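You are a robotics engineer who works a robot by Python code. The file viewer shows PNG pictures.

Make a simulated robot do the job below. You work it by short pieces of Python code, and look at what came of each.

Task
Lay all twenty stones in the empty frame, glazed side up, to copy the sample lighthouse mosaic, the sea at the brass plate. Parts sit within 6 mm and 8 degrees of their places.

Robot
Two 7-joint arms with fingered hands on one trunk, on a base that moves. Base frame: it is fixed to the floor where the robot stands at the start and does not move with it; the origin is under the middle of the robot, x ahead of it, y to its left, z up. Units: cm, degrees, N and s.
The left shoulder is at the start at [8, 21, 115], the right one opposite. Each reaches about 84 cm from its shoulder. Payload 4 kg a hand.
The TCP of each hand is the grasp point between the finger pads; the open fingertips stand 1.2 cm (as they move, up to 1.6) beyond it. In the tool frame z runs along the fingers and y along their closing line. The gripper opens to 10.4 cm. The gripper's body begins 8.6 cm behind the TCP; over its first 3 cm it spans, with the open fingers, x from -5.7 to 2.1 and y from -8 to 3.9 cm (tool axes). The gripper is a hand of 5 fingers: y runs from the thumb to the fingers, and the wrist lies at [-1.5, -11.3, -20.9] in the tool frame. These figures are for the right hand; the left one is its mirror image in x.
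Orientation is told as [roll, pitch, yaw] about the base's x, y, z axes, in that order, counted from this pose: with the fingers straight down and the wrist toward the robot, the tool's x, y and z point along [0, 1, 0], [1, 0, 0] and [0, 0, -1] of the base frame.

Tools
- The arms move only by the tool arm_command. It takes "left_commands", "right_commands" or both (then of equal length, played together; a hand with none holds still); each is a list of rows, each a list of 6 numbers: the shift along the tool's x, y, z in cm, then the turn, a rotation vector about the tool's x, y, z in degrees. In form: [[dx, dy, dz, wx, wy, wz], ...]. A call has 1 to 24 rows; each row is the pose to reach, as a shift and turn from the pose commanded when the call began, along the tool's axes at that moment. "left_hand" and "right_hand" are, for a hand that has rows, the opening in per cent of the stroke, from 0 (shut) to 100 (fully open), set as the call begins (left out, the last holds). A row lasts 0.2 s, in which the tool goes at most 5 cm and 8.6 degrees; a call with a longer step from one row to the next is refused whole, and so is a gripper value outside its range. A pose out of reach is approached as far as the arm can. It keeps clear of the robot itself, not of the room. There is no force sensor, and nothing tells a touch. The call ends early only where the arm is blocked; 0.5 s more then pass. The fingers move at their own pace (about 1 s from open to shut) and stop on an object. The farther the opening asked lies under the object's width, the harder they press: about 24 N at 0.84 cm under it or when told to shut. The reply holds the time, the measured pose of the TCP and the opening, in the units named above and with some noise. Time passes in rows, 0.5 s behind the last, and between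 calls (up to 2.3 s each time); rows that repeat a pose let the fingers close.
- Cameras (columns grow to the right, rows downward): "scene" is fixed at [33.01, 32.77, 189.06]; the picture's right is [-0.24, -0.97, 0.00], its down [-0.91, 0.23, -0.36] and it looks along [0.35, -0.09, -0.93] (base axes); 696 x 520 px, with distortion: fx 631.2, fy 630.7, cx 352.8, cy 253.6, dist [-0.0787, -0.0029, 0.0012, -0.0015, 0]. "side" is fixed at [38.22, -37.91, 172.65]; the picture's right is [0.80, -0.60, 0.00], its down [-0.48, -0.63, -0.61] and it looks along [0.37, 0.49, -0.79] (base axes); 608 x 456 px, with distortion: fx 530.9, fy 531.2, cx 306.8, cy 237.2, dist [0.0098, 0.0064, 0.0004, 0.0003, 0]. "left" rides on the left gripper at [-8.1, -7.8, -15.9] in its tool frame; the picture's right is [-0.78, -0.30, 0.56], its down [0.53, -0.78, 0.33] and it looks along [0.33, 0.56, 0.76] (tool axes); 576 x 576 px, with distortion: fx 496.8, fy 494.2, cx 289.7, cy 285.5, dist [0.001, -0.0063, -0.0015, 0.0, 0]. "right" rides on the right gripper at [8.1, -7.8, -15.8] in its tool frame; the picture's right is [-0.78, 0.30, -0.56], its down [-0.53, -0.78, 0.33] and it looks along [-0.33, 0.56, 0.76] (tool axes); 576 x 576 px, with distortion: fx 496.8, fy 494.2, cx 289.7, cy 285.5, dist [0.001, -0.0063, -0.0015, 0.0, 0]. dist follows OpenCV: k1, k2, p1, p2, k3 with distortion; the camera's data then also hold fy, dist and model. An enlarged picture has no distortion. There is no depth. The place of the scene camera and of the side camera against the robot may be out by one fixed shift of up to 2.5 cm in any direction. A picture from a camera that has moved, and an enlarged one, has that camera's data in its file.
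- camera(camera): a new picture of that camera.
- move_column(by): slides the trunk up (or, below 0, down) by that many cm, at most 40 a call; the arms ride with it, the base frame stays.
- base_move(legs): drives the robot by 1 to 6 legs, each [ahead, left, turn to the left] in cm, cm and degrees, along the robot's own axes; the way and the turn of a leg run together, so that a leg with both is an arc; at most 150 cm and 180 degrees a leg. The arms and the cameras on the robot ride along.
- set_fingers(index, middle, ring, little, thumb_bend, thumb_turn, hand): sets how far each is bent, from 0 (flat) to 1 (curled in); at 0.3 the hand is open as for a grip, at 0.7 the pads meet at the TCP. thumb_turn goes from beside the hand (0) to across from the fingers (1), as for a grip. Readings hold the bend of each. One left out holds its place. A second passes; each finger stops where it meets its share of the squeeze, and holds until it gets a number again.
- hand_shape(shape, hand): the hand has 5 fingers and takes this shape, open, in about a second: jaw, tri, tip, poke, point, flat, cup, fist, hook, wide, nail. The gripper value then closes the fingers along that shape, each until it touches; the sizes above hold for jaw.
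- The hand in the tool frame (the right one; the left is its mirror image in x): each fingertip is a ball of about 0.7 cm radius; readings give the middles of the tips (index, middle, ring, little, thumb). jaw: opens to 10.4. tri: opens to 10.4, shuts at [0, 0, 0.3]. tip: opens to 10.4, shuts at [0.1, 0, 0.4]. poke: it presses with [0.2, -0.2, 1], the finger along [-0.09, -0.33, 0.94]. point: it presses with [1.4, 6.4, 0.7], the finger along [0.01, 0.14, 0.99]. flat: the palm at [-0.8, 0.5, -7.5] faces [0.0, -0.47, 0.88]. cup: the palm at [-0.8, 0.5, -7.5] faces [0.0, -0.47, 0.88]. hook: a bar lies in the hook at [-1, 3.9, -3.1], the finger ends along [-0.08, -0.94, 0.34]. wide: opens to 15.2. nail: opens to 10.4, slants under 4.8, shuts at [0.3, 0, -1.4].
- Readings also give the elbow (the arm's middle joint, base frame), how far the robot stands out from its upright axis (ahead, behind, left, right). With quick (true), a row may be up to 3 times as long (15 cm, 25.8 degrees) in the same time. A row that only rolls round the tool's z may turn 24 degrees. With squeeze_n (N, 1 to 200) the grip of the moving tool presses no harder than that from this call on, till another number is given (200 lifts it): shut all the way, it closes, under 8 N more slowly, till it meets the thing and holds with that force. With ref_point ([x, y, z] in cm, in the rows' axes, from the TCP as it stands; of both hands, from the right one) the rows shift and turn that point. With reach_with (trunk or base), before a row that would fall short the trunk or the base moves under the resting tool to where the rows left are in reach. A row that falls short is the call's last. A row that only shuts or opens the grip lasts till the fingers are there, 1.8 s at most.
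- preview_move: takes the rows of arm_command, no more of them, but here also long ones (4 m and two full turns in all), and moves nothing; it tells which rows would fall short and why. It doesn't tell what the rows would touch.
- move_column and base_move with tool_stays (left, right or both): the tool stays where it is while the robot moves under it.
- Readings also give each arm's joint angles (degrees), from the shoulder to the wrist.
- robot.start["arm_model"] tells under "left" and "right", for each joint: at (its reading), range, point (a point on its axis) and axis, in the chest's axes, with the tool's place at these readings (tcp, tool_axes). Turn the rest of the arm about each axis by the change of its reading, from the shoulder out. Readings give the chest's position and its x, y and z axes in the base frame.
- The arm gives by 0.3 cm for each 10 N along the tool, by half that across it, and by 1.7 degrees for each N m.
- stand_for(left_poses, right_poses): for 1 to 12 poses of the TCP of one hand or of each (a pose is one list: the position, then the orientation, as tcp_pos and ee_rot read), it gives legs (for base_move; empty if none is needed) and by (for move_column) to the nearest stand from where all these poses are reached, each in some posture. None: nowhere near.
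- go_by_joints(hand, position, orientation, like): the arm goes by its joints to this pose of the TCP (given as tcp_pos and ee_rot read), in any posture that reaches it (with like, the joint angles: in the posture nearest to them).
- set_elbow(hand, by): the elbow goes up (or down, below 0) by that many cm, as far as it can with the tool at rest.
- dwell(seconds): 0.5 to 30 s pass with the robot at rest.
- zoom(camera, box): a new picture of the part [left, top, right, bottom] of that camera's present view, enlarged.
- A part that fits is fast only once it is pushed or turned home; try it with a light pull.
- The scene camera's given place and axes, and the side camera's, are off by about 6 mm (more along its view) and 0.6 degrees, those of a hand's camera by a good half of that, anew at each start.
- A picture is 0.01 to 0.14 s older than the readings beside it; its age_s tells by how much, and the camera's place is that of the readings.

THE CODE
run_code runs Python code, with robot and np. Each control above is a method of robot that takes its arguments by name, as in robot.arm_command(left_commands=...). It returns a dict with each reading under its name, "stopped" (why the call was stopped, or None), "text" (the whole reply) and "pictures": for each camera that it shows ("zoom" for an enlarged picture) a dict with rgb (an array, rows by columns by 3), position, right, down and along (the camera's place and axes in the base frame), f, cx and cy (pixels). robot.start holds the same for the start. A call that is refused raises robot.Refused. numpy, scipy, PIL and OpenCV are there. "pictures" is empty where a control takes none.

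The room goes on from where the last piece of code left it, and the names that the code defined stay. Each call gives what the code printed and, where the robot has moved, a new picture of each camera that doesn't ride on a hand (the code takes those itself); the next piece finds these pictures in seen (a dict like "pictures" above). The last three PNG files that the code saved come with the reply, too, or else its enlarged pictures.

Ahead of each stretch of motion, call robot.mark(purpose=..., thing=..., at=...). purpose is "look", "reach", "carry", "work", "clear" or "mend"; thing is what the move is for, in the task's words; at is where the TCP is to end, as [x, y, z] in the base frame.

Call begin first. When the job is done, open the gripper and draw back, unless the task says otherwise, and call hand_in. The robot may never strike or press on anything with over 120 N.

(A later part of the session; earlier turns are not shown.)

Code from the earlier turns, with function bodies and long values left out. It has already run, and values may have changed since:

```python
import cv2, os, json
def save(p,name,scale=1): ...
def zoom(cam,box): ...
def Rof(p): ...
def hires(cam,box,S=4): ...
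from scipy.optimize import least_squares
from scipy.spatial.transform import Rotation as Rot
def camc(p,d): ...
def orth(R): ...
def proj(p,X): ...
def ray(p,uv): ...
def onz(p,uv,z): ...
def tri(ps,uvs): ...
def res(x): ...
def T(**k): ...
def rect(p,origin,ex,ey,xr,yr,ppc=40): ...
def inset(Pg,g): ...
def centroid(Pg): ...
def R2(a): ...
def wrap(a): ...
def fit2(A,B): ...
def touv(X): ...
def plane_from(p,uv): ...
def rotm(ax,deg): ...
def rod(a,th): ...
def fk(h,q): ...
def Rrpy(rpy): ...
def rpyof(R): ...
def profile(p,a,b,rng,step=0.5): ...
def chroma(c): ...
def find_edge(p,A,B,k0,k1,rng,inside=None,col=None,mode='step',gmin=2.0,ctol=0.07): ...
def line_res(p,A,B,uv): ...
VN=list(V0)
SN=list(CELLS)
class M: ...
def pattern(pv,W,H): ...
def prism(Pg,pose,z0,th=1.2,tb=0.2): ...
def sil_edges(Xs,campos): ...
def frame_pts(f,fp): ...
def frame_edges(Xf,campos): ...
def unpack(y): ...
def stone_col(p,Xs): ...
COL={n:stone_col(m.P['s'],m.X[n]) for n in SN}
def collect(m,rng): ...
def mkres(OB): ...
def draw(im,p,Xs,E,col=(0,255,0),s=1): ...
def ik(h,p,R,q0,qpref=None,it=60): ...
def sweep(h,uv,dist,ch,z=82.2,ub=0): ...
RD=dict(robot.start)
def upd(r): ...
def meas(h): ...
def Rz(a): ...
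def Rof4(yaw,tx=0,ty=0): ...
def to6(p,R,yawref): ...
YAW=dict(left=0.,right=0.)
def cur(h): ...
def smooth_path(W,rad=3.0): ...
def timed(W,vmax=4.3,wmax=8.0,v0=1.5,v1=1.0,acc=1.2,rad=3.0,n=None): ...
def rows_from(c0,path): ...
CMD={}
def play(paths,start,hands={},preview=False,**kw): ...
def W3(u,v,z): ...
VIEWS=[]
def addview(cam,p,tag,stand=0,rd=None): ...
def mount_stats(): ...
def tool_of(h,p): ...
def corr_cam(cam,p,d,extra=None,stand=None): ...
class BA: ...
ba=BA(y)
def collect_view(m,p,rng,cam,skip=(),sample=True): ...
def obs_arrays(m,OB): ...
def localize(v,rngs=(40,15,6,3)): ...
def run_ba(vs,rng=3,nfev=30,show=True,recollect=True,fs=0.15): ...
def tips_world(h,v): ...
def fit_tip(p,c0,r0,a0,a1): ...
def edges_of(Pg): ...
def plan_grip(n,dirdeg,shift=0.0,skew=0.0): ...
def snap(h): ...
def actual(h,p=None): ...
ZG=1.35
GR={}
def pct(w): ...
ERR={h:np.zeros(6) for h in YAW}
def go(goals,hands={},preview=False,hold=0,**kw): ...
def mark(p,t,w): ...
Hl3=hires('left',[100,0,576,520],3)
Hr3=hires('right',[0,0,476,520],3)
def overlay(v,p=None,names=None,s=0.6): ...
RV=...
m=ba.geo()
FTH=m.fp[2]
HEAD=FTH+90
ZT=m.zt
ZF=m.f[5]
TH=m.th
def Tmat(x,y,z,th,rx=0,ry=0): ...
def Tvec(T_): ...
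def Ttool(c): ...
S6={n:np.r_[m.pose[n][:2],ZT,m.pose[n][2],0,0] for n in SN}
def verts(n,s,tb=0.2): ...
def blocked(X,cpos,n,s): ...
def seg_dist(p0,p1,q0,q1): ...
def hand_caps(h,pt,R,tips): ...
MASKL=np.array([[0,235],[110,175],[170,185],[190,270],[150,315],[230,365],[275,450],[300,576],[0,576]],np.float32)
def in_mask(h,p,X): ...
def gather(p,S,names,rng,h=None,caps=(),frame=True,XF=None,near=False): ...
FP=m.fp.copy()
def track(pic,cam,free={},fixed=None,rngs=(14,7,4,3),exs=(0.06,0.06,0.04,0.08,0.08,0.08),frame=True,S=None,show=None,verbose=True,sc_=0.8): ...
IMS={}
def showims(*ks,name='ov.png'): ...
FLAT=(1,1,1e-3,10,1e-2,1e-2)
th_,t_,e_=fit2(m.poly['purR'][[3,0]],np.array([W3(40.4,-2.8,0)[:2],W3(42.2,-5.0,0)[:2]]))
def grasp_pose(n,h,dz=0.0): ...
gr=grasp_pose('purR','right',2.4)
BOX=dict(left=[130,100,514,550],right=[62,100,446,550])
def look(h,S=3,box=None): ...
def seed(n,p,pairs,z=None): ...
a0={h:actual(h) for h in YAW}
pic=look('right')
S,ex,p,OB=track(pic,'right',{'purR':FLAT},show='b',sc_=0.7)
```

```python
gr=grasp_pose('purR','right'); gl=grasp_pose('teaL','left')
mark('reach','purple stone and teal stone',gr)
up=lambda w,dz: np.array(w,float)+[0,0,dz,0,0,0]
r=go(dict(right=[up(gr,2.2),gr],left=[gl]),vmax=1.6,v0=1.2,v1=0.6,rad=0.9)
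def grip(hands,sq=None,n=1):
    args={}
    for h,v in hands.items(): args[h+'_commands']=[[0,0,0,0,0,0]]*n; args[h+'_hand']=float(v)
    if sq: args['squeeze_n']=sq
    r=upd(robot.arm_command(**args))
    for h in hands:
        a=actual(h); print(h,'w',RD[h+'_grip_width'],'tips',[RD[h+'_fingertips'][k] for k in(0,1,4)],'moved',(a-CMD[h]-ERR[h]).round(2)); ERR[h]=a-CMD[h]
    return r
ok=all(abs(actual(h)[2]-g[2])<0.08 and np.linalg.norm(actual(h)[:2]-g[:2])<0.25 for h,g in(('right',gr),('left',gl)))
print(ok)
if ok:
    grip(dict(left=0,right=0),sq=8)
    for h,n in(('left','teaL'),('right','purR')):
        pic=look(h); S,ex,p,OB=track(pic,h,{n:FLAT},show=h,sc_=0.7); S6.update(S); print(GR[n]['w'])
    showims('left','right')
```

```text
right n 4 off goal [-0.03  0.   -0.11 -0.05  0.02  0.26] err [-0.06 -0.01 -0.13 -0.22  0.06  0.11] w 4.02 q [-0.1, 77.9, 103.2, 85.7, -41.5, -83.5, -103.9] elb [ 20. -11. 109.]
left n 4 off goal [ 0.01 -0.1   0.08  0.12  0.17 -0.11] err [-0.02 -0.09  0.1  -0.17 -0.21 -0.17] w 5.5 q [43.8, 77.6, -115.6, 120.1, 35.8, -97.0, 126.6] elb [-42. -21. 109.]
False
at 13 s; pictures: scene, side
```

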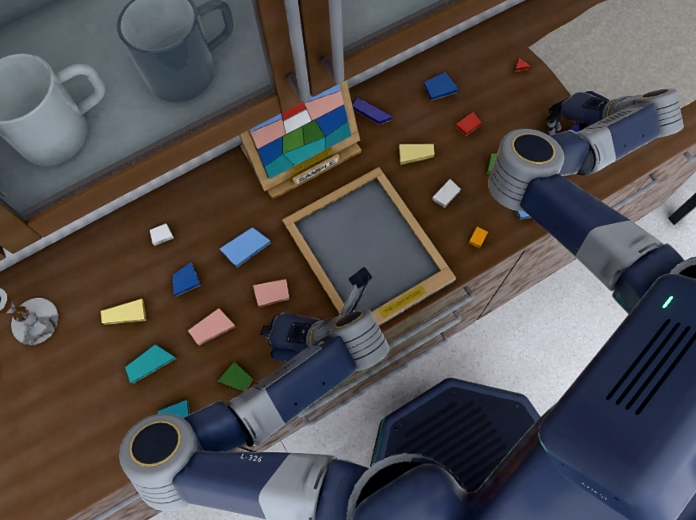

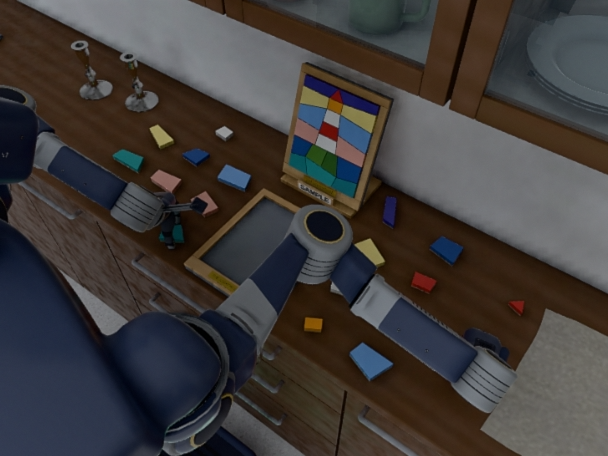

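```python
r=go(dict(right=[gr],left=[gl]),hands=dict(left=0,right=0),hold=3,squeeze_n=8)
for h,n in(('left','teaL'),('right','purR')):
    print(h,[RD[h+'_fingertips'][k] for k in(0,1,4)],GR[n]['w'])
    pic=look(h); S,ex,p,OB=track(pic,h,{n:FLAT},show=h,sc_=0.7); S6.update(S)
showims('left','right')
```

```text
right n 1 off goal [ 0.08  0.09  0.19  0.4  -0.33 -0.05] err [ 0.02  0.08  0.06  0.19 -0.27  0.06] w 1.49 q [-0.2, 78.0, 103.1, 86.0, -41.2, -83.9, -104.6] elb [ 20. -11. 109.]
left n 1 off goal [ 0.04  0.01 -0.06  0.2   0.26 -0.09] err [ 0.02 -0.08  0.04  0.04  0.06 -0.27] w 3.59 q [44.1, 77.7, -115.7, 120.1, 35.7, -96.7, 126.4] elb [-42. -21. 109.]
left [[-0.89, 2.26, 0.38], [0.83, 2.3, 0.44], [0.01, -2.78, 0.36]] 3.7985194681536285
left cam extra [0.007 0.05  0.02  0.074 0.002 0.009] {'pnkL': (21, 0.8), 'teaL': (7, 0.8), 'pnkR': (27, 0.3)}
   teaL change [ 0.148  0.178  0.    -0.567 -0.     0.   ] sd [0.03 0.02 0.   0.25 0.01 0.01]
right [[0.92, 1.41, 0.53], [-0.88, 1.46, 0.38], [0.0, -2.07, 0.45]] 2.241553564222074
right cam extra [-0.021 -0.031  0.03  -0.022  0.011 -0.029] {'grnL': (2, 0.1), 'purR': (15, 0.4), 'redT': (2, 0.9)}
   purR change [-0.116  0.007 -0.     0.326 -0.     0.   ] sd [0.02 0.05 0.   0.22 0.01 0.01]
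at 14 s; pictures: scene, side, ov.png
```

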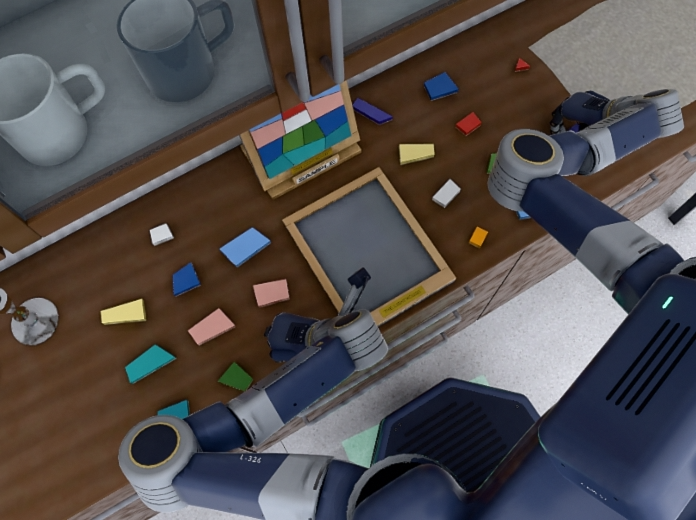

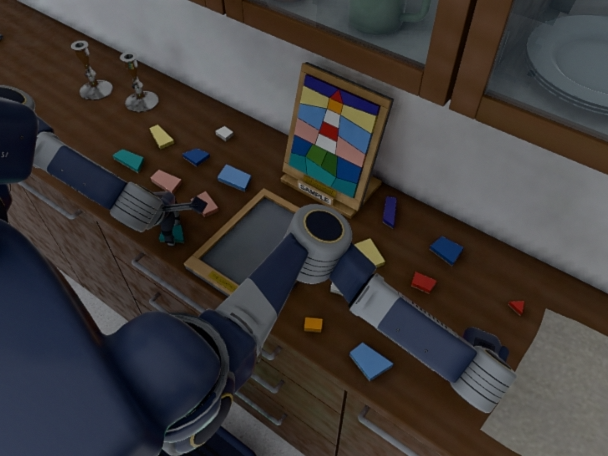

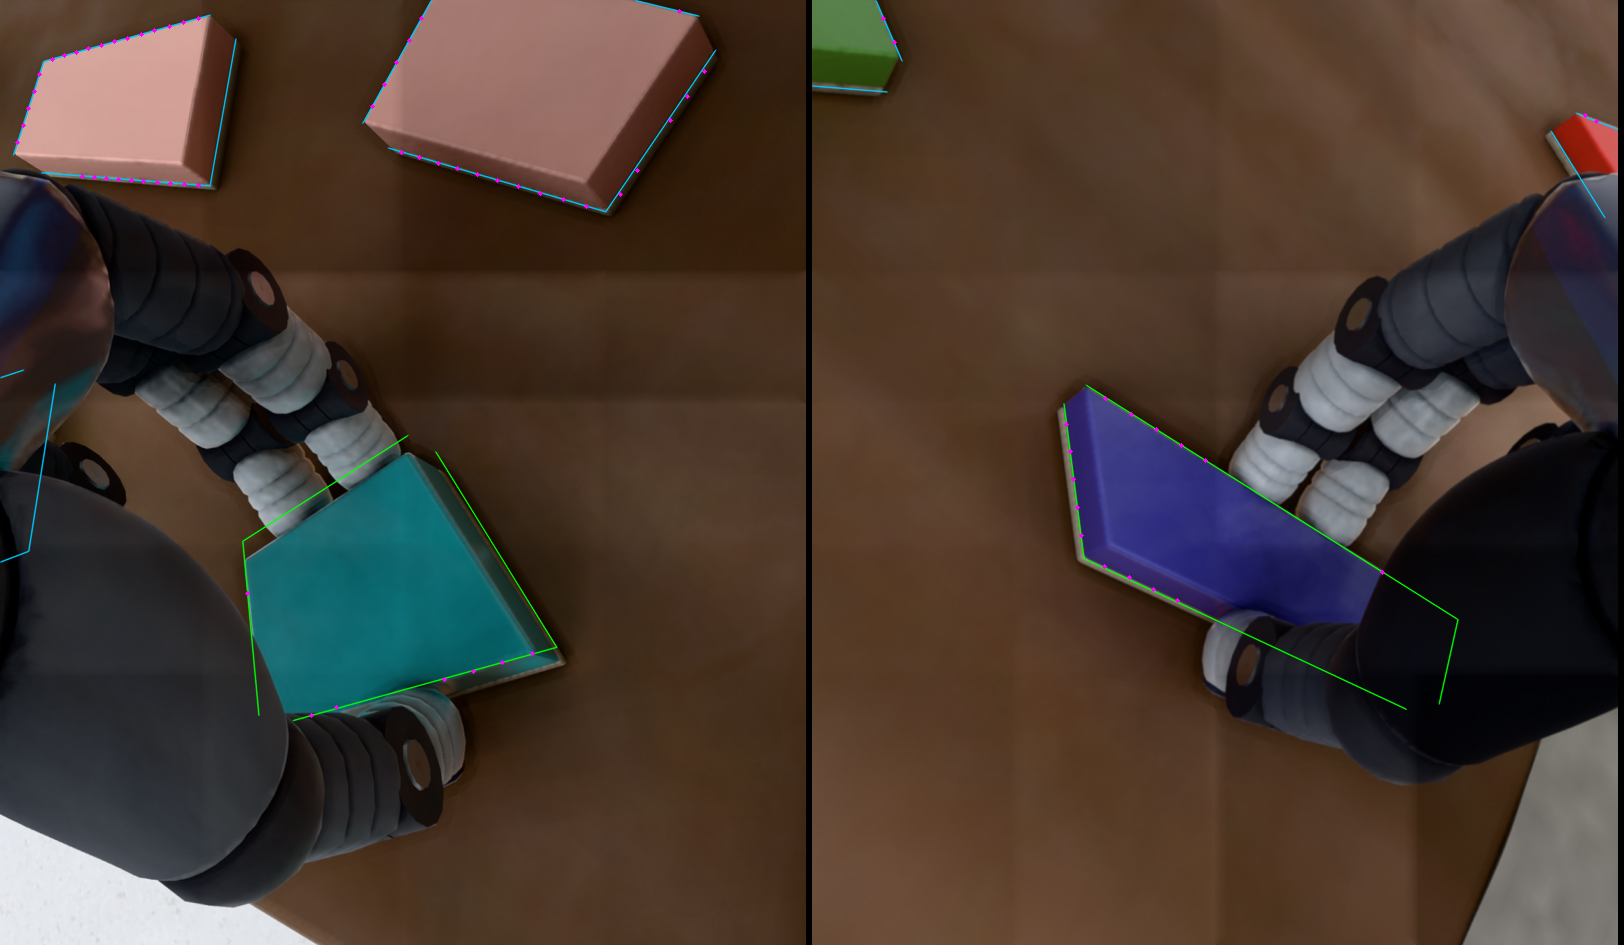

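```python
def verts(n,s,tb=0.2):
    Pg=m.poly[n]; k=len(Pg); L=np.vstack([np.c_[Pg,np.full(k,TH)],np.c_[Pg,np.full(k,tb)],np.c_[Pg,np.full(k,0.02)]]); T_=Tmat(*s); return L@T_[:3,:3].T+T_[:3,3]
def sil_edges(Xs,campos,k=None):
    k=k or (3 if len(Xs) in(6,9) else 4); up_=Xs[0]-Xs[k]; E=[]
    for i in range(k):
        j=(i+1)%k; nn=np.cross(Xs[j]-Xs[i],up_); nn/=np.linalg.norm(nn); w=campos-Xs[i]; s=nn@w/np.linalg.norm(w)
        if s<-0.01: E.append((i,j,'top'))
        elif s>0.08:
            E.append((k+i,k+j,'bot'))
            if len(Xs)==3*k:
                E.append((i,j,'near'))
                if s>0.25: E.append((2*k+i,2*k+j,'base'))
    return E
def make_visible(p,S,h,caps):
    cp=p['position']; Hh,Ww=p['rgb'].shape[:2]
    def visible(X,own):
        if (X-cp)@p['along']<3: return False
        uv=proj(p,X)[0]
        if not(5<uv[0]<Ww-5 and 5<uv[1]<Hh-5): return False
        if h and in_mask(h,p,X): return False
        if X[2]<m.f[6] and own is not None:
            q0=touv(X)[0]
            if abs(q0[0])<9.2 and abs(q0[1])<11.2:
                q=touv(X+(cp-X)*(m.f[6]+0.08-X[2])/(cp[2]-X[2]))[0]
                if abs(q[0])>9.0 or abs(q[1])>11.0: return False
        if any(seg_dist(X,cp,a,b)<r for a,b,r in caps): return False
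        return not any(k!=own and np.linalg.norm(S[k][:2]-X[:2])<9 and blocked(X,cp,k,S[k]) for k in S)
    return visible
def segs(n,Xs,cp,visible):
    for i,j,kind in sil_edges(Xs,cp):
        L=np.linalg.norm(Xs[i]-Xs[j]); ks=np.linspace(0.15/L,1-0.15/L,max(3,int(L/0.55))+1)
        vis=[visible(Xs[i]+(Xs[j]-Xs[i])*a,n) for a in ks]
        for a,b,va,vb in zip(ks,ks[1:],vis,vis[1:]):
            if va and vb: yield i,j,kind,a,b
KW=dict(top=1.0,bot=0.5,base=0.35,near=0.25)
def gather(p,S,names,rng,h=None,caps=(),frame=True,XF=None):
    OB=[]; cp=p['position']; visible=make_visible(p,S,h,caps)
    for n in names:
        Xs=verts(n,S[n]); k=len(m.poly[n])
        for i,j,kind,a,b in segs(n,Xs,cp,visible):
            if kind=='top': e=find_edge(p,Xs[i],Xs[j],a,b,rng,Xs.mean(0),COL[n],ctol=0.16,gmin=2.0)
            else: e=find_edge(p,Xs[i],Xs[j],a,b,min(rng,3.5),gmin=1.2)
            if e: OB.append((n,i,j,e[0],KW[kind]*min(1,e[1]/4)))
    if frame:
        for i,j in frame_edges(XF,cp):
            ks=np.linspace(0.02,0.98,17); vis=[visible(XF[i]+(XF[j]-XF[i])*a,None) for a in ks]
            for a,b,va,vb in zip(ks,ks[1:],vis,vis[1:]):
                if not(va and vb): continue
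                e=find_edge(p,XF[i],XF[j],a,b,rng,gmin=4)
                if e: OB.append(('frame',i,j,e[0],0.6))
    return OB
def coarse(pic,cam,n,span=0.5,dth=4,S=None,ex=None):
    S=S or S6; h=cam if cam in YAW else None; p=ba.cam(dict(cam=cam,p=pic,tag='_',stand=0),ba.d,ba.sh,ba.st,{} if ex is None else {'_':ex})
    caps=hand_caps(h,*tool_of(h,pic),RD[h+'_fingertips']) if h else (); Xs=verts(n,S[n]); Pp=[];Nn=[];Wt=[]
    for i,j,kind,a,b in segs(n,Xs,p['position'],make_visible(p,S,h,caps)):
        t=np.diff(proj(p,Xs[[i,j]]),axis=0)[0]; t/=np.linalg.norm(t)
        for k in(a*.75+b*.25,a*.25+b*.75): Pp.append(Xs[i]+(Xs[j]-Xs[i])*k); Nn.append([t[1],-t[0]]); Wt.append(KW[kind])
    if len(Pp)<6: print('coarse: too little seen'); return S[n]
    Pp=np.array(Pp);Nn=np.array(Nn);Wt=np.array(Wt); im=cv2.GaussianBlur(np.sqrt(pic['rgb'].astype(np.float32)),(0,0),1.6)
    gx=cv2.Sobel(im,-1,1,0)/8; gy=cv2.Sobel(im,-1,0,1)/8; best=(-1,)
    g1=np.arange(-span,span+1e-6,0.035); D=np.stack(np.meshgrid(g1,g1),-1).reshape(-1,2); D=np.c_[D,np.zeros(len(D))]
    for a in np.arange(-dth,dth+1e-6,0.75):
        Q=(Pp-S[n][:3])@Rz(a).T+S[n][:3]; uv=proj(p,(Q[None]+D[:,None]).reshape(-1,3)).reshape(len(D),-1,2).astype(np.float32)
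        g=cv2.remap(gx,uv[...,0],uv[...,1],cv2.INTER_LINEAR)*Nn[None,:,0,None]+cv2.remap(gy,uv[...,0],uv[...,1],cv2.INTER_LINEAR)*Nn[None,:,1,None]
        sc0=(np.tanh(np.linalg.norm(g,axis=2)/0.4)*Wt).sum(1)/Wt.sum(); i=sc0.argmax()
        if sc0[i]>best[0]: best=(sc0[i],np.r_[D[i],a,0,0])
    print('coarse',n,round(best[0],2),best[1][[0,1,3]].round(2)); return S[n]+best[1]
GPIC={}
def measure(h,n,sd=FLAT,pic=None,span=0.5,dth=4,show=None,**kw):
    pic=pic or look(h); GPIC[h]=pic
    if span: S6[n]=coarse(pic,h,n,span,dth)
    S,ex,p,OB=track(pic,h,{n:sd},rngs=(8,4,3),show=show or h,sc_=0.7,**kw); S6.update(S); EXT[h]=ex
    return pic,ex,p
EXT={}
def true_tool(h,pic,ex):
    """tool pose in the world model: camera's reading plus its localisation correction"""
    pt,R=tool_of(h,pic); c=ba.cam(dict(cam=h,p=pic,tag='_',stand=0),ba.d,ba.sh,ba.st,{})['position']
    Re=Rot.from_rotvec(np.radians(ex[3:])).as_matrix(); T_=np.eye(4); T_[:3,:3]=Re@R; T_[:3,3]=c+ex[:3]+Re@(pt-c); return T_
INH={}
for h,n in(('left','teaL'),('right','purR')):
    pic,ex,p=measure(h,n); INH[h]=np.linalg.inv(true_tool(h,pic,ex))@Tmat(*S6[n]); print(INH[h][:3,3].round(3))
showims('left','right')
```

```text
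coarse teaL 0.87 [-0.15 -0.29  0.5 ]
left cam extra [-0.002  0.016  0.013  0.1   -0.024 -0.009] {'pnkL': (44, 1.1), 'teaL': (30, 0.9), 'pnkR': (64, 0.8)}
   teaL change [-0.028  0.015  0.     1.069  0.     0.   ] sd [0.02 0.02 0.   0.2  0.01 0.01]
[-0.011 -0.246  1.325]
coarse purR 0.85 [0.03 0.06 0.5 ]
right cam extra [ 0.    -0.029 -0.001 -0.008  0.035 -0.051] {'grnL': (4, 0.2), 'purR': (33, 1.3), 'redT': (10, 0.3)}
   purR change [-0.023 -0.049 -0.    -0.202 -0.    -0.   ] sd [0.02 0.03 0.   0.15 0.01 0.01]
[ 0.05  -0.137  1.534]
at 14 s; pictures: ov.png
```

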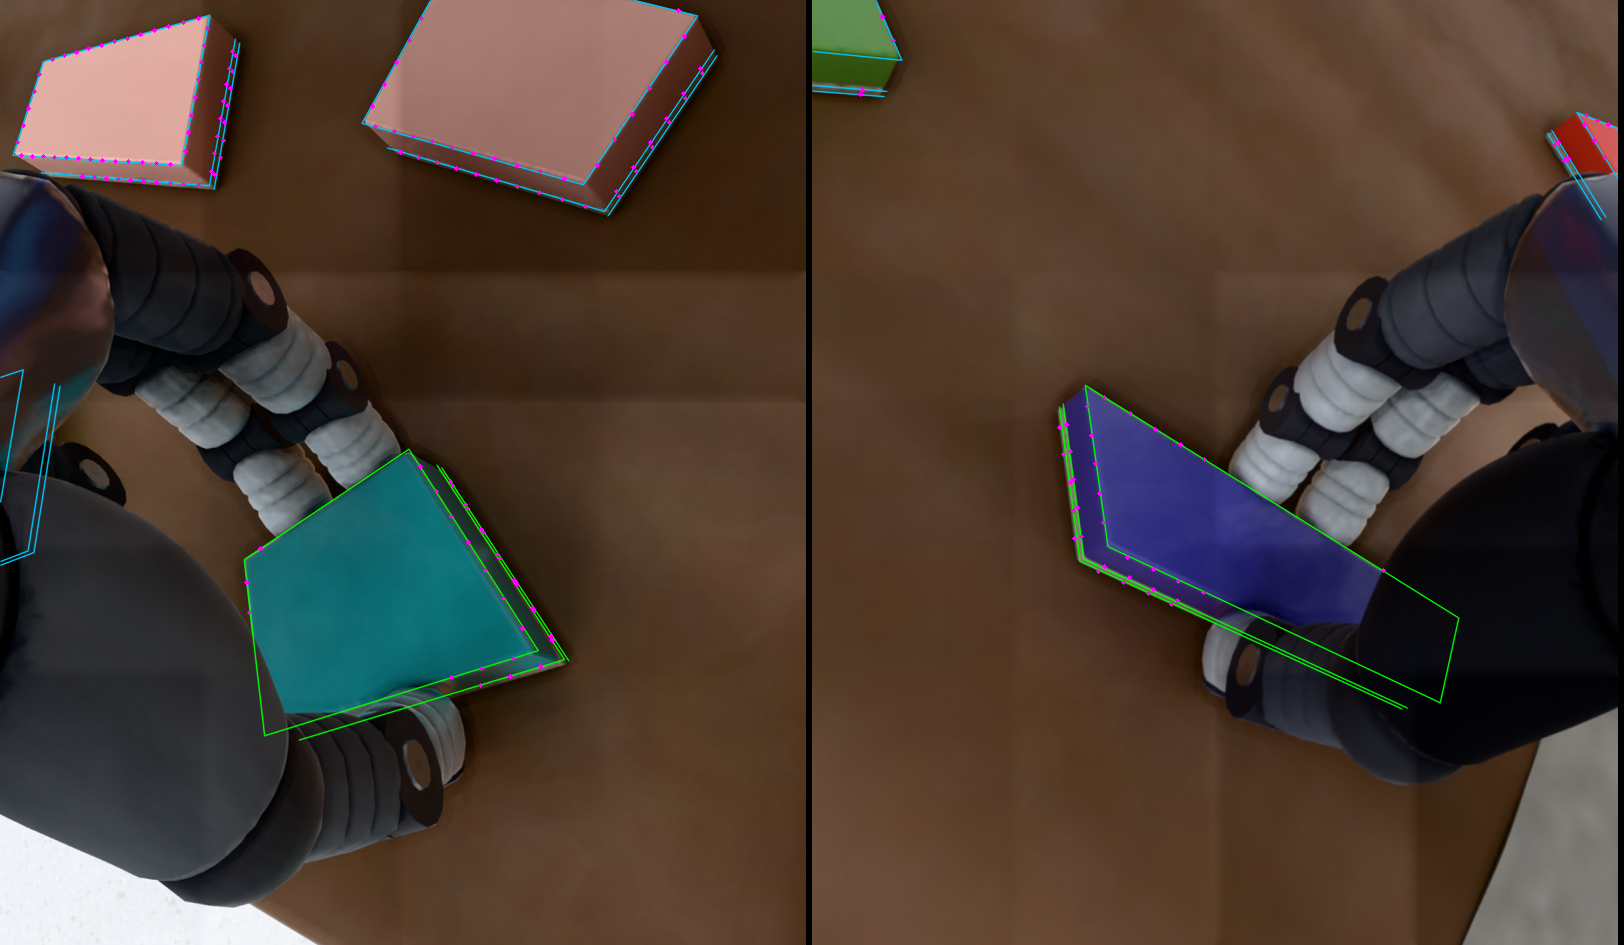

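```python
def seg_dist(p0,p1,q0,q1):
    t=np.linspace(0,1,9)[:,None]; Q=q0+(q1-q0)*t; d_=p1-p0; p0=p0+d_/np.linalg.norm(d_)*0.7; d_=p1-p0
    k=np.clip((Q-p0)@d_/(d_@d_),0,1); return np.linalg.norm(Q-p0-k[:,None]*d_,axis=1).min()
HELD=(0.5,0.5,0.06,5,2,2)
def crop_ov(pic,p,n,OB=(),s=1.5,pad=50,extra=()):
    uv=proj(p,verts(n,S6[n])); Hh,Ww=pic['rgb'].shape[:2]; a=np.clip(uv.min(0)-pad,0,None).astype(int); b=np.minimum(uv.max(0)+pad,[Ww,Hh]).astype(int)
    im=cv2.resize(pic['rgb'][a[1]:b[1],a[0]:b[0]],None,fx=s,fy=s,interpolation=cv2.INTER_CUBIC); im=(255*(im/255.)**0.75).astype(np.uint8); q=dict(p); q['cx']=p['cx']-a[0]; q['cy']=p['cy']-a[1]
    for k in (n,)+tuple(extra):
        Xs=verts(k,S6[k])
        for i,j,kind in sil_edges(Xs,p['position']):
            for t in np.arange(0,1,0.125): draw(im,q,np.array([Xs[i]+(Xs[j]-Xs[i])*t,Xs[i]+(Xs[j]-Xs[i])*(t+0.05)]),[(0,1)],(0,255,0) if k==n else (255,255,0),s)
    return im
for h,n in(('left','teaL'),('right','purR')):
    pic,ex,p=measure(h,n,HELD,pic=GPIC[h],span=0); IMS[h]=crop_ov(pic,p,n)
showims('left','right')
```

```text
left cam extra [-0.002  0.007  0.041  0.073  0.002 -0.013] {'pnkL': (44, 0.9), 'teaL': (29, 0.4), 'pnkR': (64, 0.8)}
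   teaL change [-0.03   0.018 -0.032  0.299  0.757  0.733] sd [0.02 0.04 0.04 0.19 0.61 0.49]
right cam extra [-0.001 -0.029 -0.001 -0.008  0.032 -0.052] {'grnL': (4, 0.2), 'purR': (41, 0.6), 'redT': (10, 0.3)}
   purR change [ 0.021 -0.013 -0.018 -0.319 -0.188 -0.782] sd [0.04 0.04 0.05 0.52 1.02 0.69]
at 14 s; pictures: ov.png
```

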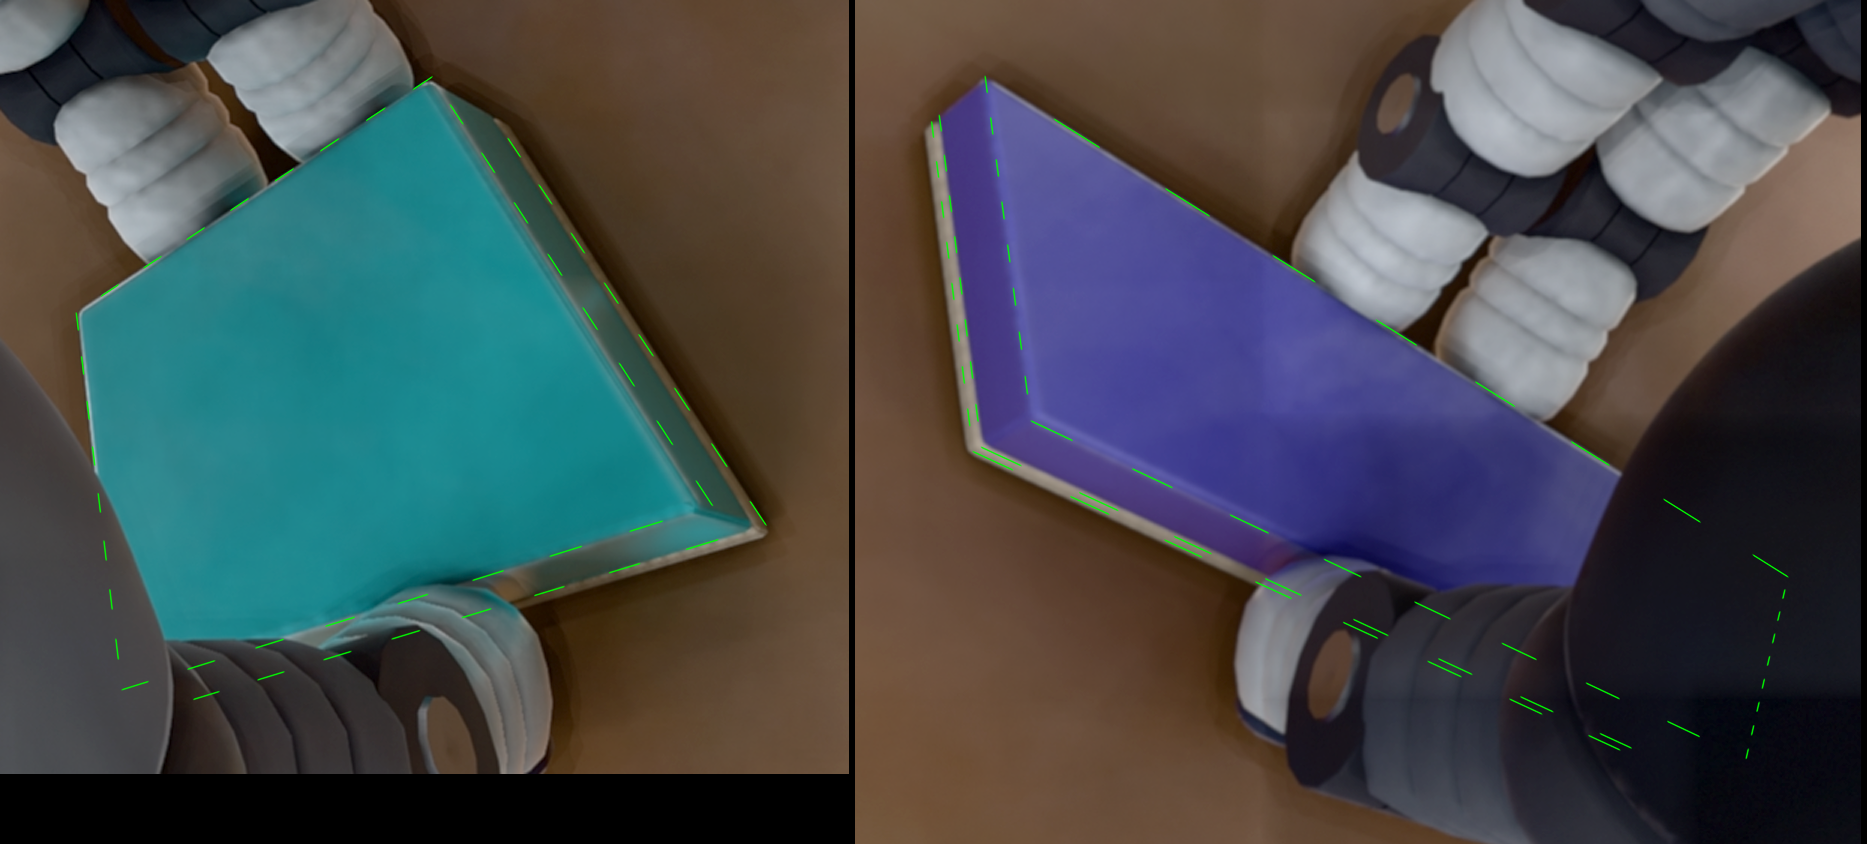

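```python
def strip(pic,p,n,s6,i,rng=0.5,ppc=200):
    """unwrap side i: rows = height on the model's side plane"""
    Xs=verts(n,s6); k=len(m.poly[n]); A=Xs[i];B=Xs[(i+1)%k]
    zs=np.arange(0.35,-1.75,-1/ppc); ts=np.linspace(0.05,0.95,120)
    G=A+(B-A)*ts[None,:,None]+zs[:,None,None]*np.array([0,0,1.]); uv=proj(p,G.reshape(-1,3)).reshape(len(zs),len(ts),2).astype(np.float32)
    im=cv2.remap(pic['rgb'],uv[...,0],uv[...,1],cv2.INTER_CUBIC); im=(255*(im/255.)**0.7).astype(np.uint8)
    for z in(0,TH-0.2,TH): im[int((0.35+z)*ppc),:25]=(0,255,0)
    nn=np.cross(B-A,[0,0,1.]); nn/=np.linalg.norm(nn); w=p['position']-(A+B)/2; al=np.degrees(np.arctan2(nn@w,w[2]))
    cv2.putText(im,'%s %d'%(n,al),(2,20),0,0.55,(255,255,255),1); return im,al
S00={n:np.r_[m.pose[n][:2],ZT,m.pose[n][2],0,0] for n in SN}
T_=[]
for v in VIEWS:
    if v['tag'] in('l2','r2','l3','r3'):
        p=ba.cam(v); vis=make_visible(p,S00,v['cam'],())
        for n in SN:
            if n in v['moved']: continue
            Xs=verts(n,S00[n]); k=len(m.poly[n])
            for i,j,kind in sil_edges(Xs,p['position']):
                if kind=='near' and vis(Xs[i],n) and vis(Xs[j],n) and np.linalg.norm(Xs[i]-p['position'])<38:
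                    im,al=strip(v['p'],p,n,S00[n],i); T_.append((al,im))
T_.sort(key=lambda a:a[0]); T_=[t[1] for t in T_]; print(len(T_)); T_=T_[:30]; T_+=[0*T_[0]]*(30-len(T_))
save(np.vstack([np.hstack(T_[:15]),np.hstack(T_[15:])]),'strips.png')
```

```text
19
at 14 s; pictures: strips.png
```

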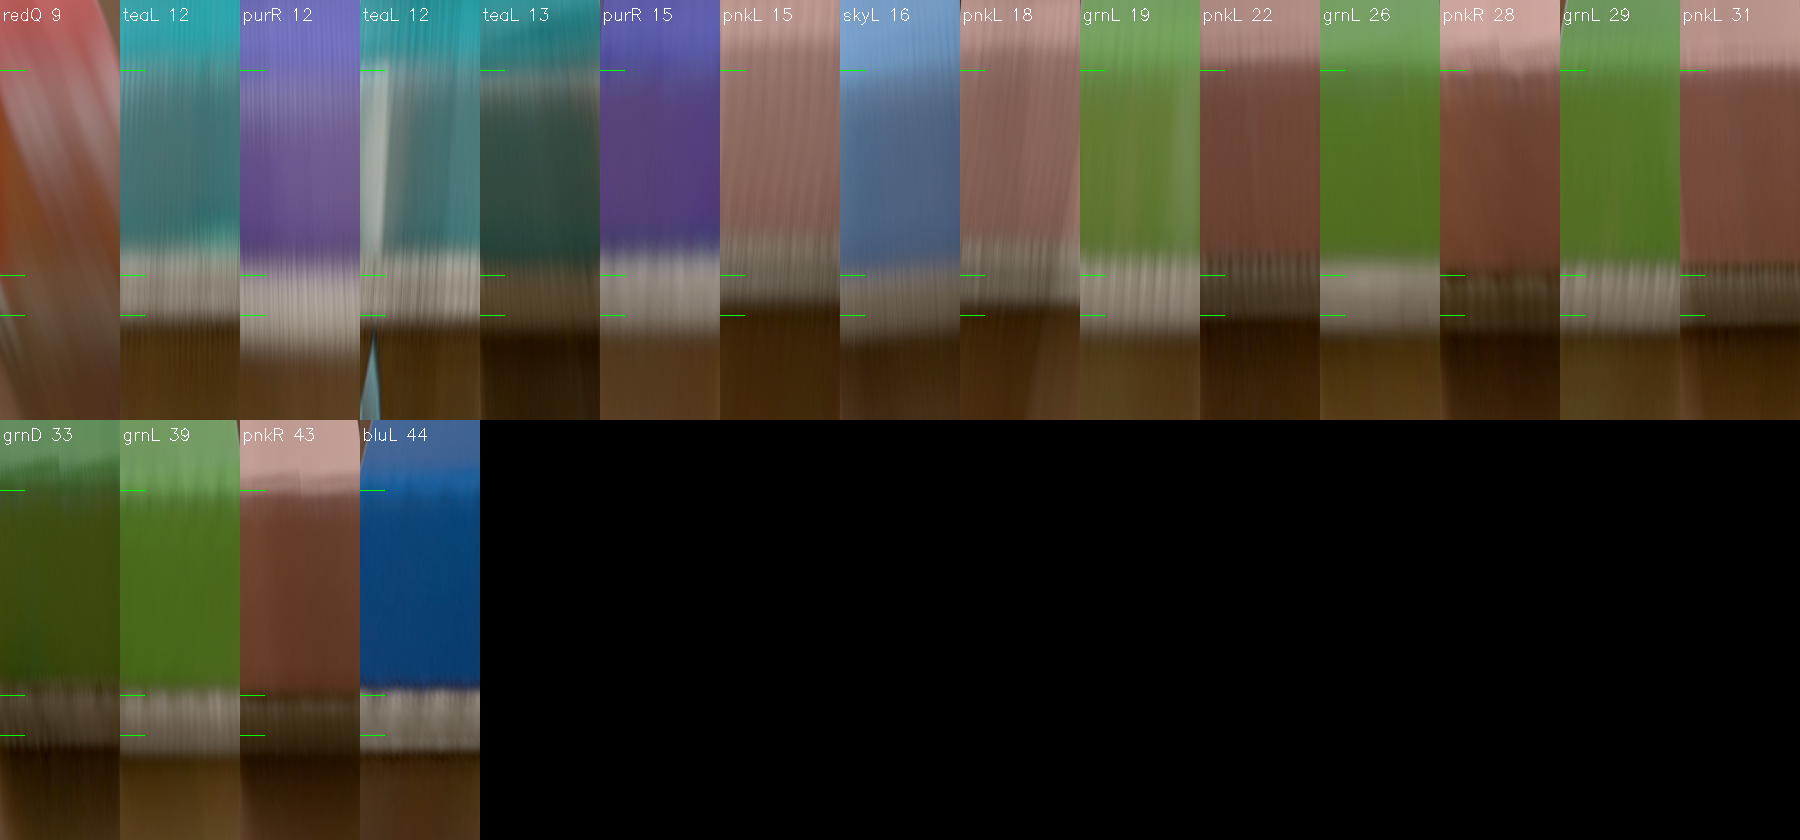

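```python
ZT=79.99; TH=1.29
def verts(n,s,tb=0.31):
    Pg=m.poly[n]; k=len(Pg); L=np.vstack([np.c_[Pg,np.full(k,TH)],np.c_[Pg,np.full(k,tb)],np.c_[Pg,np.full(k,0.0)]]); T_=Tmat(*s); return L@T_[:3,:3].T+T_[:3,3]
for n in SN: S6[n][2]=ZT; S6[n][4:]=0
KW=dict(top=1.0,bot=0.6,base=0.5,near=0.2)
ZG=1.48
for h,n in(('left','teaL'),('right','purR')):
    pic,ex,p=measure(h,n,(0.5,0.5,0.02,5,0.5,0.5),pic=GPIC[h],span=0.2,dth=2); IMS[h]=crop_ov(pic,p,n); INH[h]=np.linalg.inv(true_tool(h,pic,ex))@Tmat(*S6[n]); print(INH[h][:3,3].round(3))
showims('left','right')
def place6(n,du=0,dv=0,dth=0,dz=0): return np.r_[FP[:2]+R2(FP[2])@(m.cen[n]+[du,dv]),ZF+dz,FP[2]+dth,0,0]
def tool_for(h,s6,yawref): 
    T_=Tmat(*s6)@np.linalg.inv(INH[h]); return to6(T_[:3,3],T_[:3,:3],yawref)
def carry_wp(h,goal,zc=86.5):
    c=CMD[h]+ERR[h]; a=c.copy(); a[2]=zc; b=goal.copy(); b[2]=zc; return [a,b,goal]
gp=tool_for('right',place6('purR',dz=1.6),HEAD); print(gp)
print(go(dict(right=carry_wp('right',gp)),preview=True))
```

```text
coarse teaL 0.94 [-0.02 -0.1  -0.5 ]
left cam extra [ 0.021  0.04   0.01   0.097 -0.005  0.015] {'pnkL': (44, 0.7), 'teaL': (34, 0.6), 'pnkR': (65, 0.7)}
   teaL change [ 0.037  0.08   0.01  -0.569  0.338 -0.048] sd [0.01 0.02 0.02 0.18 0.35 0.38]
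[ 0.007 -0.279  1.373]
coarse purR 0.91 [-0.02  0.08  0.25]
right cam extra [-0.02  -0.027  0.026 -0.011  0.018 -0.072] {'grnL': (4, 0.4), 'purR': (42, 0.2), 'redT': (11, 1.1)}
   purR change [-0.002 -0.055 -0.007 -0.08  -0.029 -0.121] sd [0.02 0.03 0.02 0.27 0.45 0.4 ]
[ 0.06  -0.121  1.633]
[83.74943659 19.97026262 84.40973834 16.87471299 -0.21272106  0.0235502 ]
every row is in reach
right fingertips at the last pose, as now bent (base frame): [[84.8, 21.1, 84.0], [85.4, 19.5, 84.0], [83.7, 17.3, 89.9], [84.0, 16.1, 90.6], [81.8, 19.3, 84.0]]
at 14 s; pictures: scene, side, ov.png
```

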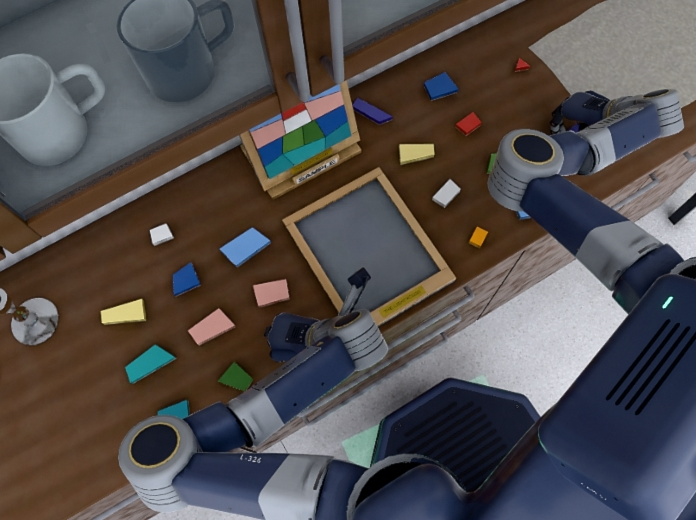

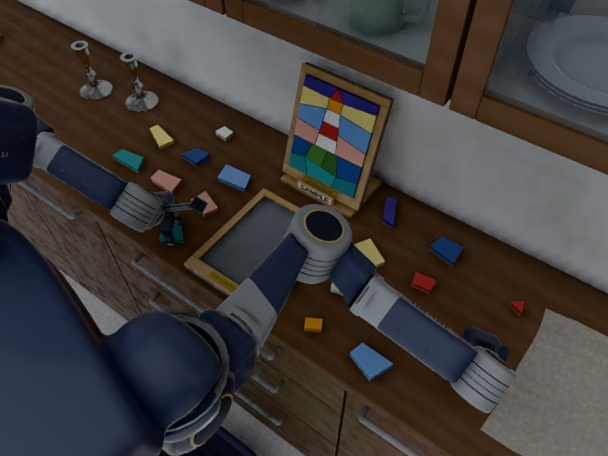

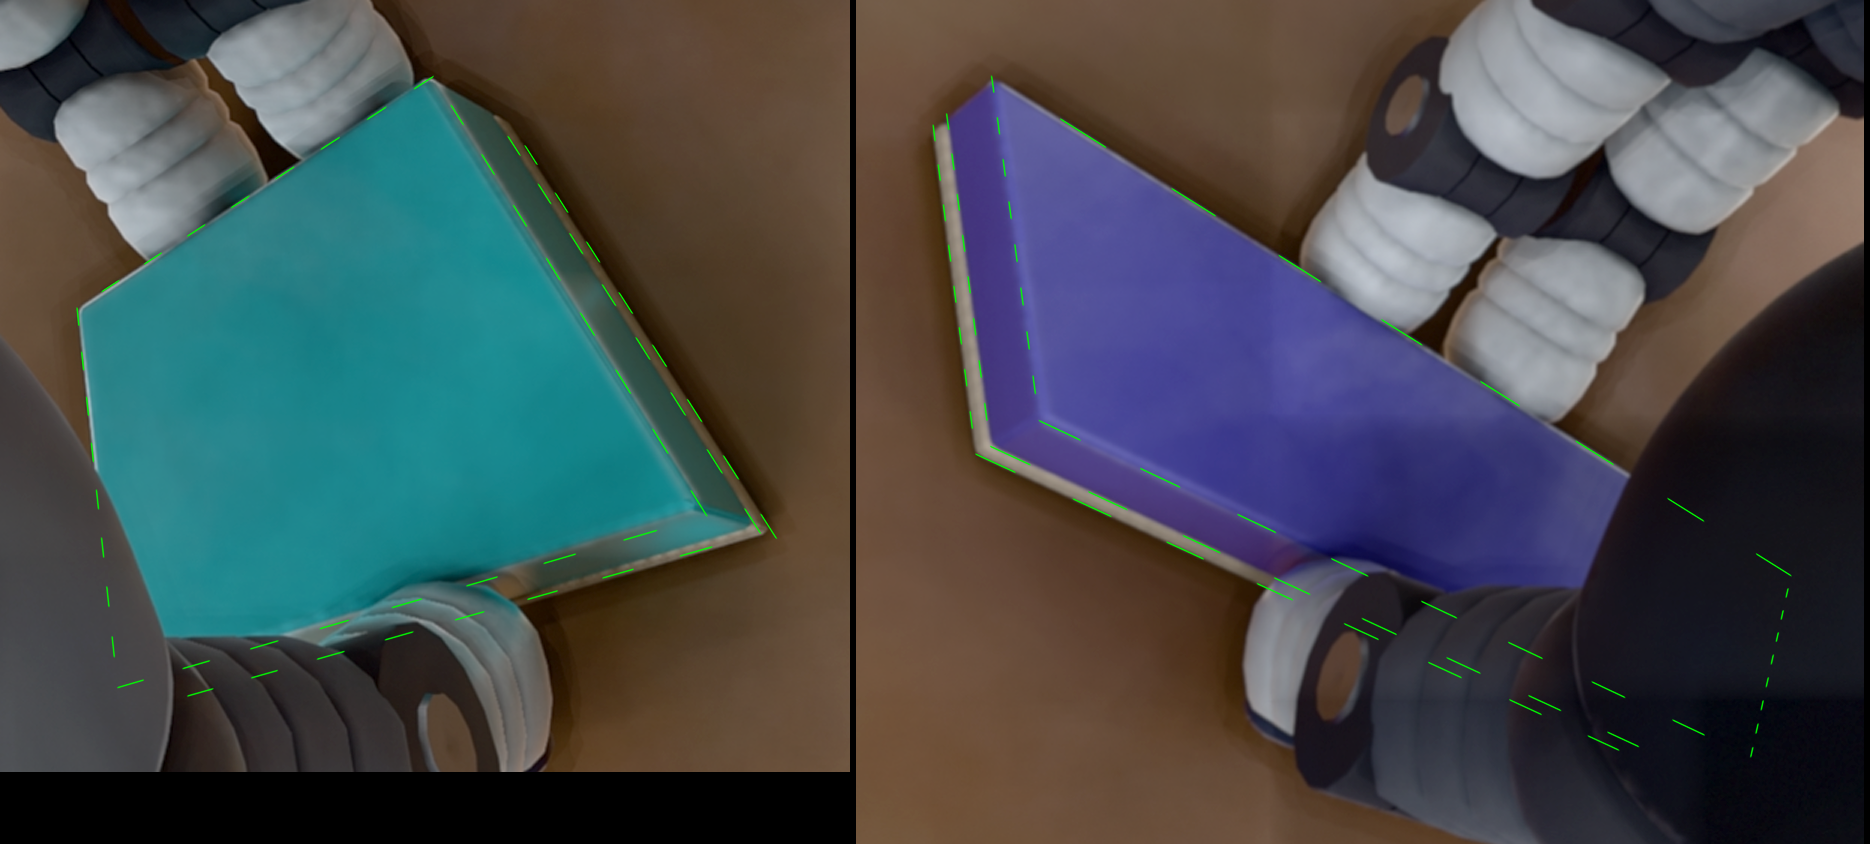

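```python
mark('carry','purple stone',gp)
r=go(dict(right=carry_wp('right',gp)),v0=0.9,v1=0.8)
def predict(h,n):
    T_=Ttool(actual(h))@INH[h]; S6[n]=Tvec(T_)
def rel(n,s=None):
    s=S6[n] if s is None else s; return np.r_[(s[:2]-FP[:2])@R2(FP[2])-m.cen[n],s[2]-ZF,wrap(s[3]-FP[2]),s[4:]]
def held(h,n,sd=(0.3,0.3,0.04,3,1,1),span=0.3,dth=2,box=None,**kw):
    predict(h,n); pic,ex,p=measure(h,n,sd,pic=look(h,box=box),span=span,dth=dth,**kw); old=INH[h]; INH[h]=np.linalg.inv(true_tool(h,pic,ex))@Tmat(*S6[n])
    d_=np.linalg.inv(old)@INH[h]; print(n,'rel',rel(n).round(2),'in-hand change',Tvec(d_).round(2),'w',RD[h+'_grip_width'],[RD[h+'_fingertips'][k] for k in(0,1,4)]); IMS[h+'c']=crop_ov(pic,p,n,s=1.2,pad=110); return pic,ex,p
pic,ex,p=held('right','purR')
showims('right','rightc')
```

```text
right n 14 off goal [-0.1  -0.17 -0.02  0.02 -0.23 -0.04] err [-0.08 -0.09  0.05  0.2  -0.5   0.02] w 1.49 q [-61.8, 87.1, 107.3, 81.1, -70.6, -38.1, -30.8] elb [ -5. -28. 115.]
coarse purR 0.85 [ 0.05  0.01 -0.5 ]
right cam extra [ 0.046  0.042  0.03   0.024 -0.054  0.005] {'frame': (11, 0.3), 'purR': (41, 0.3)}
   purR change [ 0.081  0.049 -0.027 -0.441 -0.214  0.505] sd [0.03 0.04 0.03 0.41 0.72 0.61]
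purR rel [ 0.11  0.    1.56 -0.92 -0.18  0.27] in-hand change [ 0.01  0.07 -0.06 -0.94 -0.6  -0.06] w 1.49 [[0.92, 1.41, 0.53], [-0.9, 1.4, 0.41], [0.09, -1.84, 0.27]]
at 18 s; pictures: scene, side, ov.png
```

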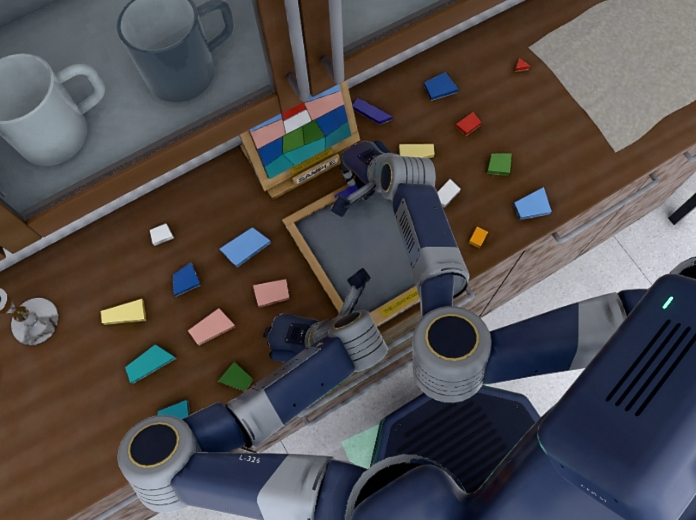

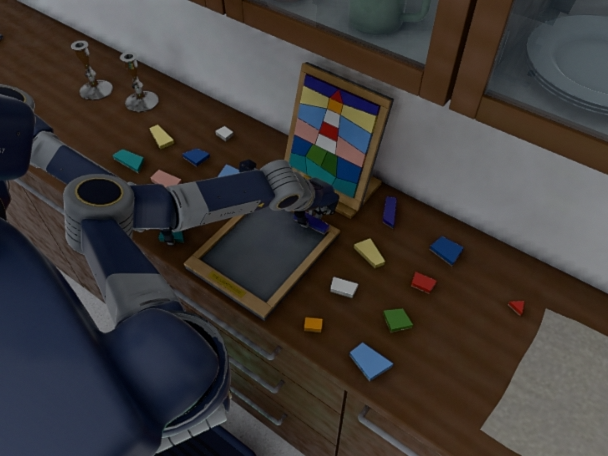

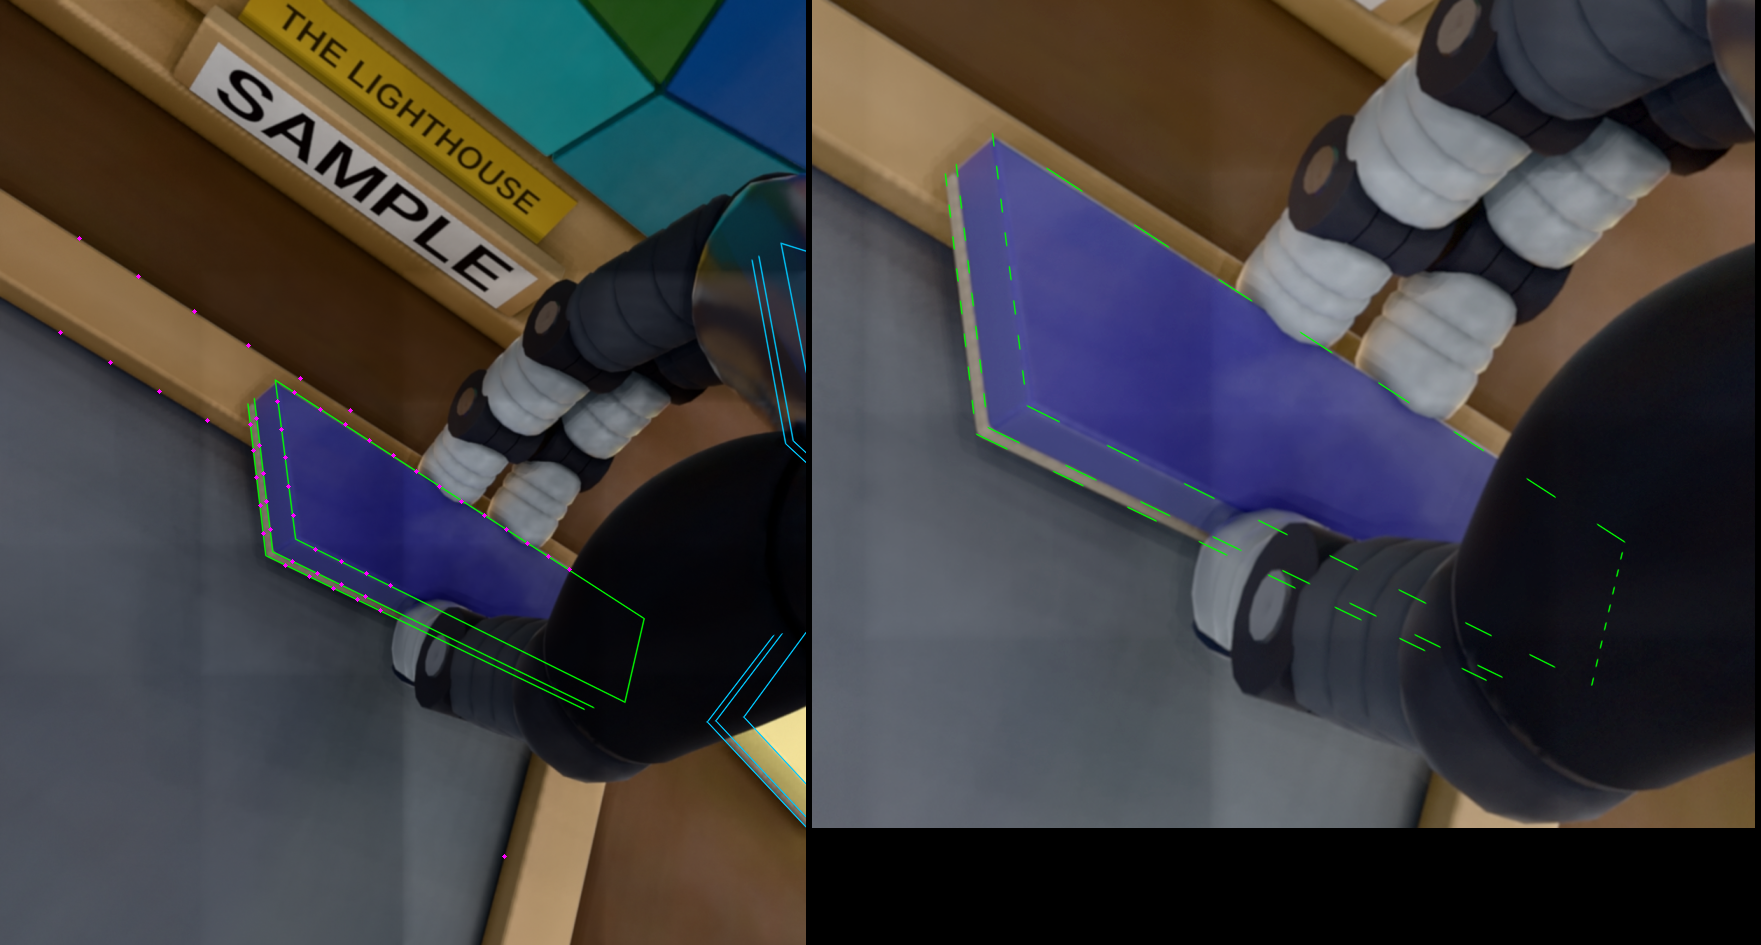

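```python
def tool_goal(h,n,s6,level=True):
    """tool pose (as the camera's reading tells it) that brings the held stone to s6"""
    Tt=Ttool(actual(h)); s=np.array(s6,float)
    if not level: s[4:]=S6[n][4:]
    T_=Tmat(*s)@np.linalg.inv(Tmat(*S6[n]))@Tt
    return to6(T_[:3,3],T_[:3,:3],YAW[h])
BOX=dict(left=[70,130,560,576],right=[16,130,506,576])
g=tool_goal('right','purR',place6('purR',-0.12,-0.12,0,0.4),level=False); mark('carry','purple stone',g)
r=go(dict(right=[g]),vmax=0.6,v0=0.6,v1=0.4)
pic,ex,p=held('right','purR')
showims('right','rightc')
```

```text
right n 2 off goal [ 0.09  0.21 -0.01 -0.38  0.42  0.1 ] err [ 0.    0.13  0.04 -0.18 -0.08  0.12] w 1.49 q [-61.6, 85.8, 107.9, 80.1, -69.4, -37.8, -31.1] elb [ -5. -28. 114.]
coarse purR 0.87 [0.01 0.01 0.25]
right cam extra [-0.028 -0.008 -0.005 -0.006  0.019 -0.006] {'frame': (13, 0.2), 'purR': (41, 0.2)}
   purR change [-0.038 -0.022 -0.006  0.01   0.087  0.105] sd [0.03 0.06 0.03 0.4  0.71 0.59]
purR rel [-0.27 -0.09  0.35 -0.13 -0.15  0.86] in-hand change [-0.    0.01  0.    0.27 -0.06  0.11] w 1.49 [[0.92, 1.41, 0.53], [-0.9, 1.4, 0.41], [0.09, -1.84, 0.27]]
at 19 s; pictures: scene, side, ov.png
```

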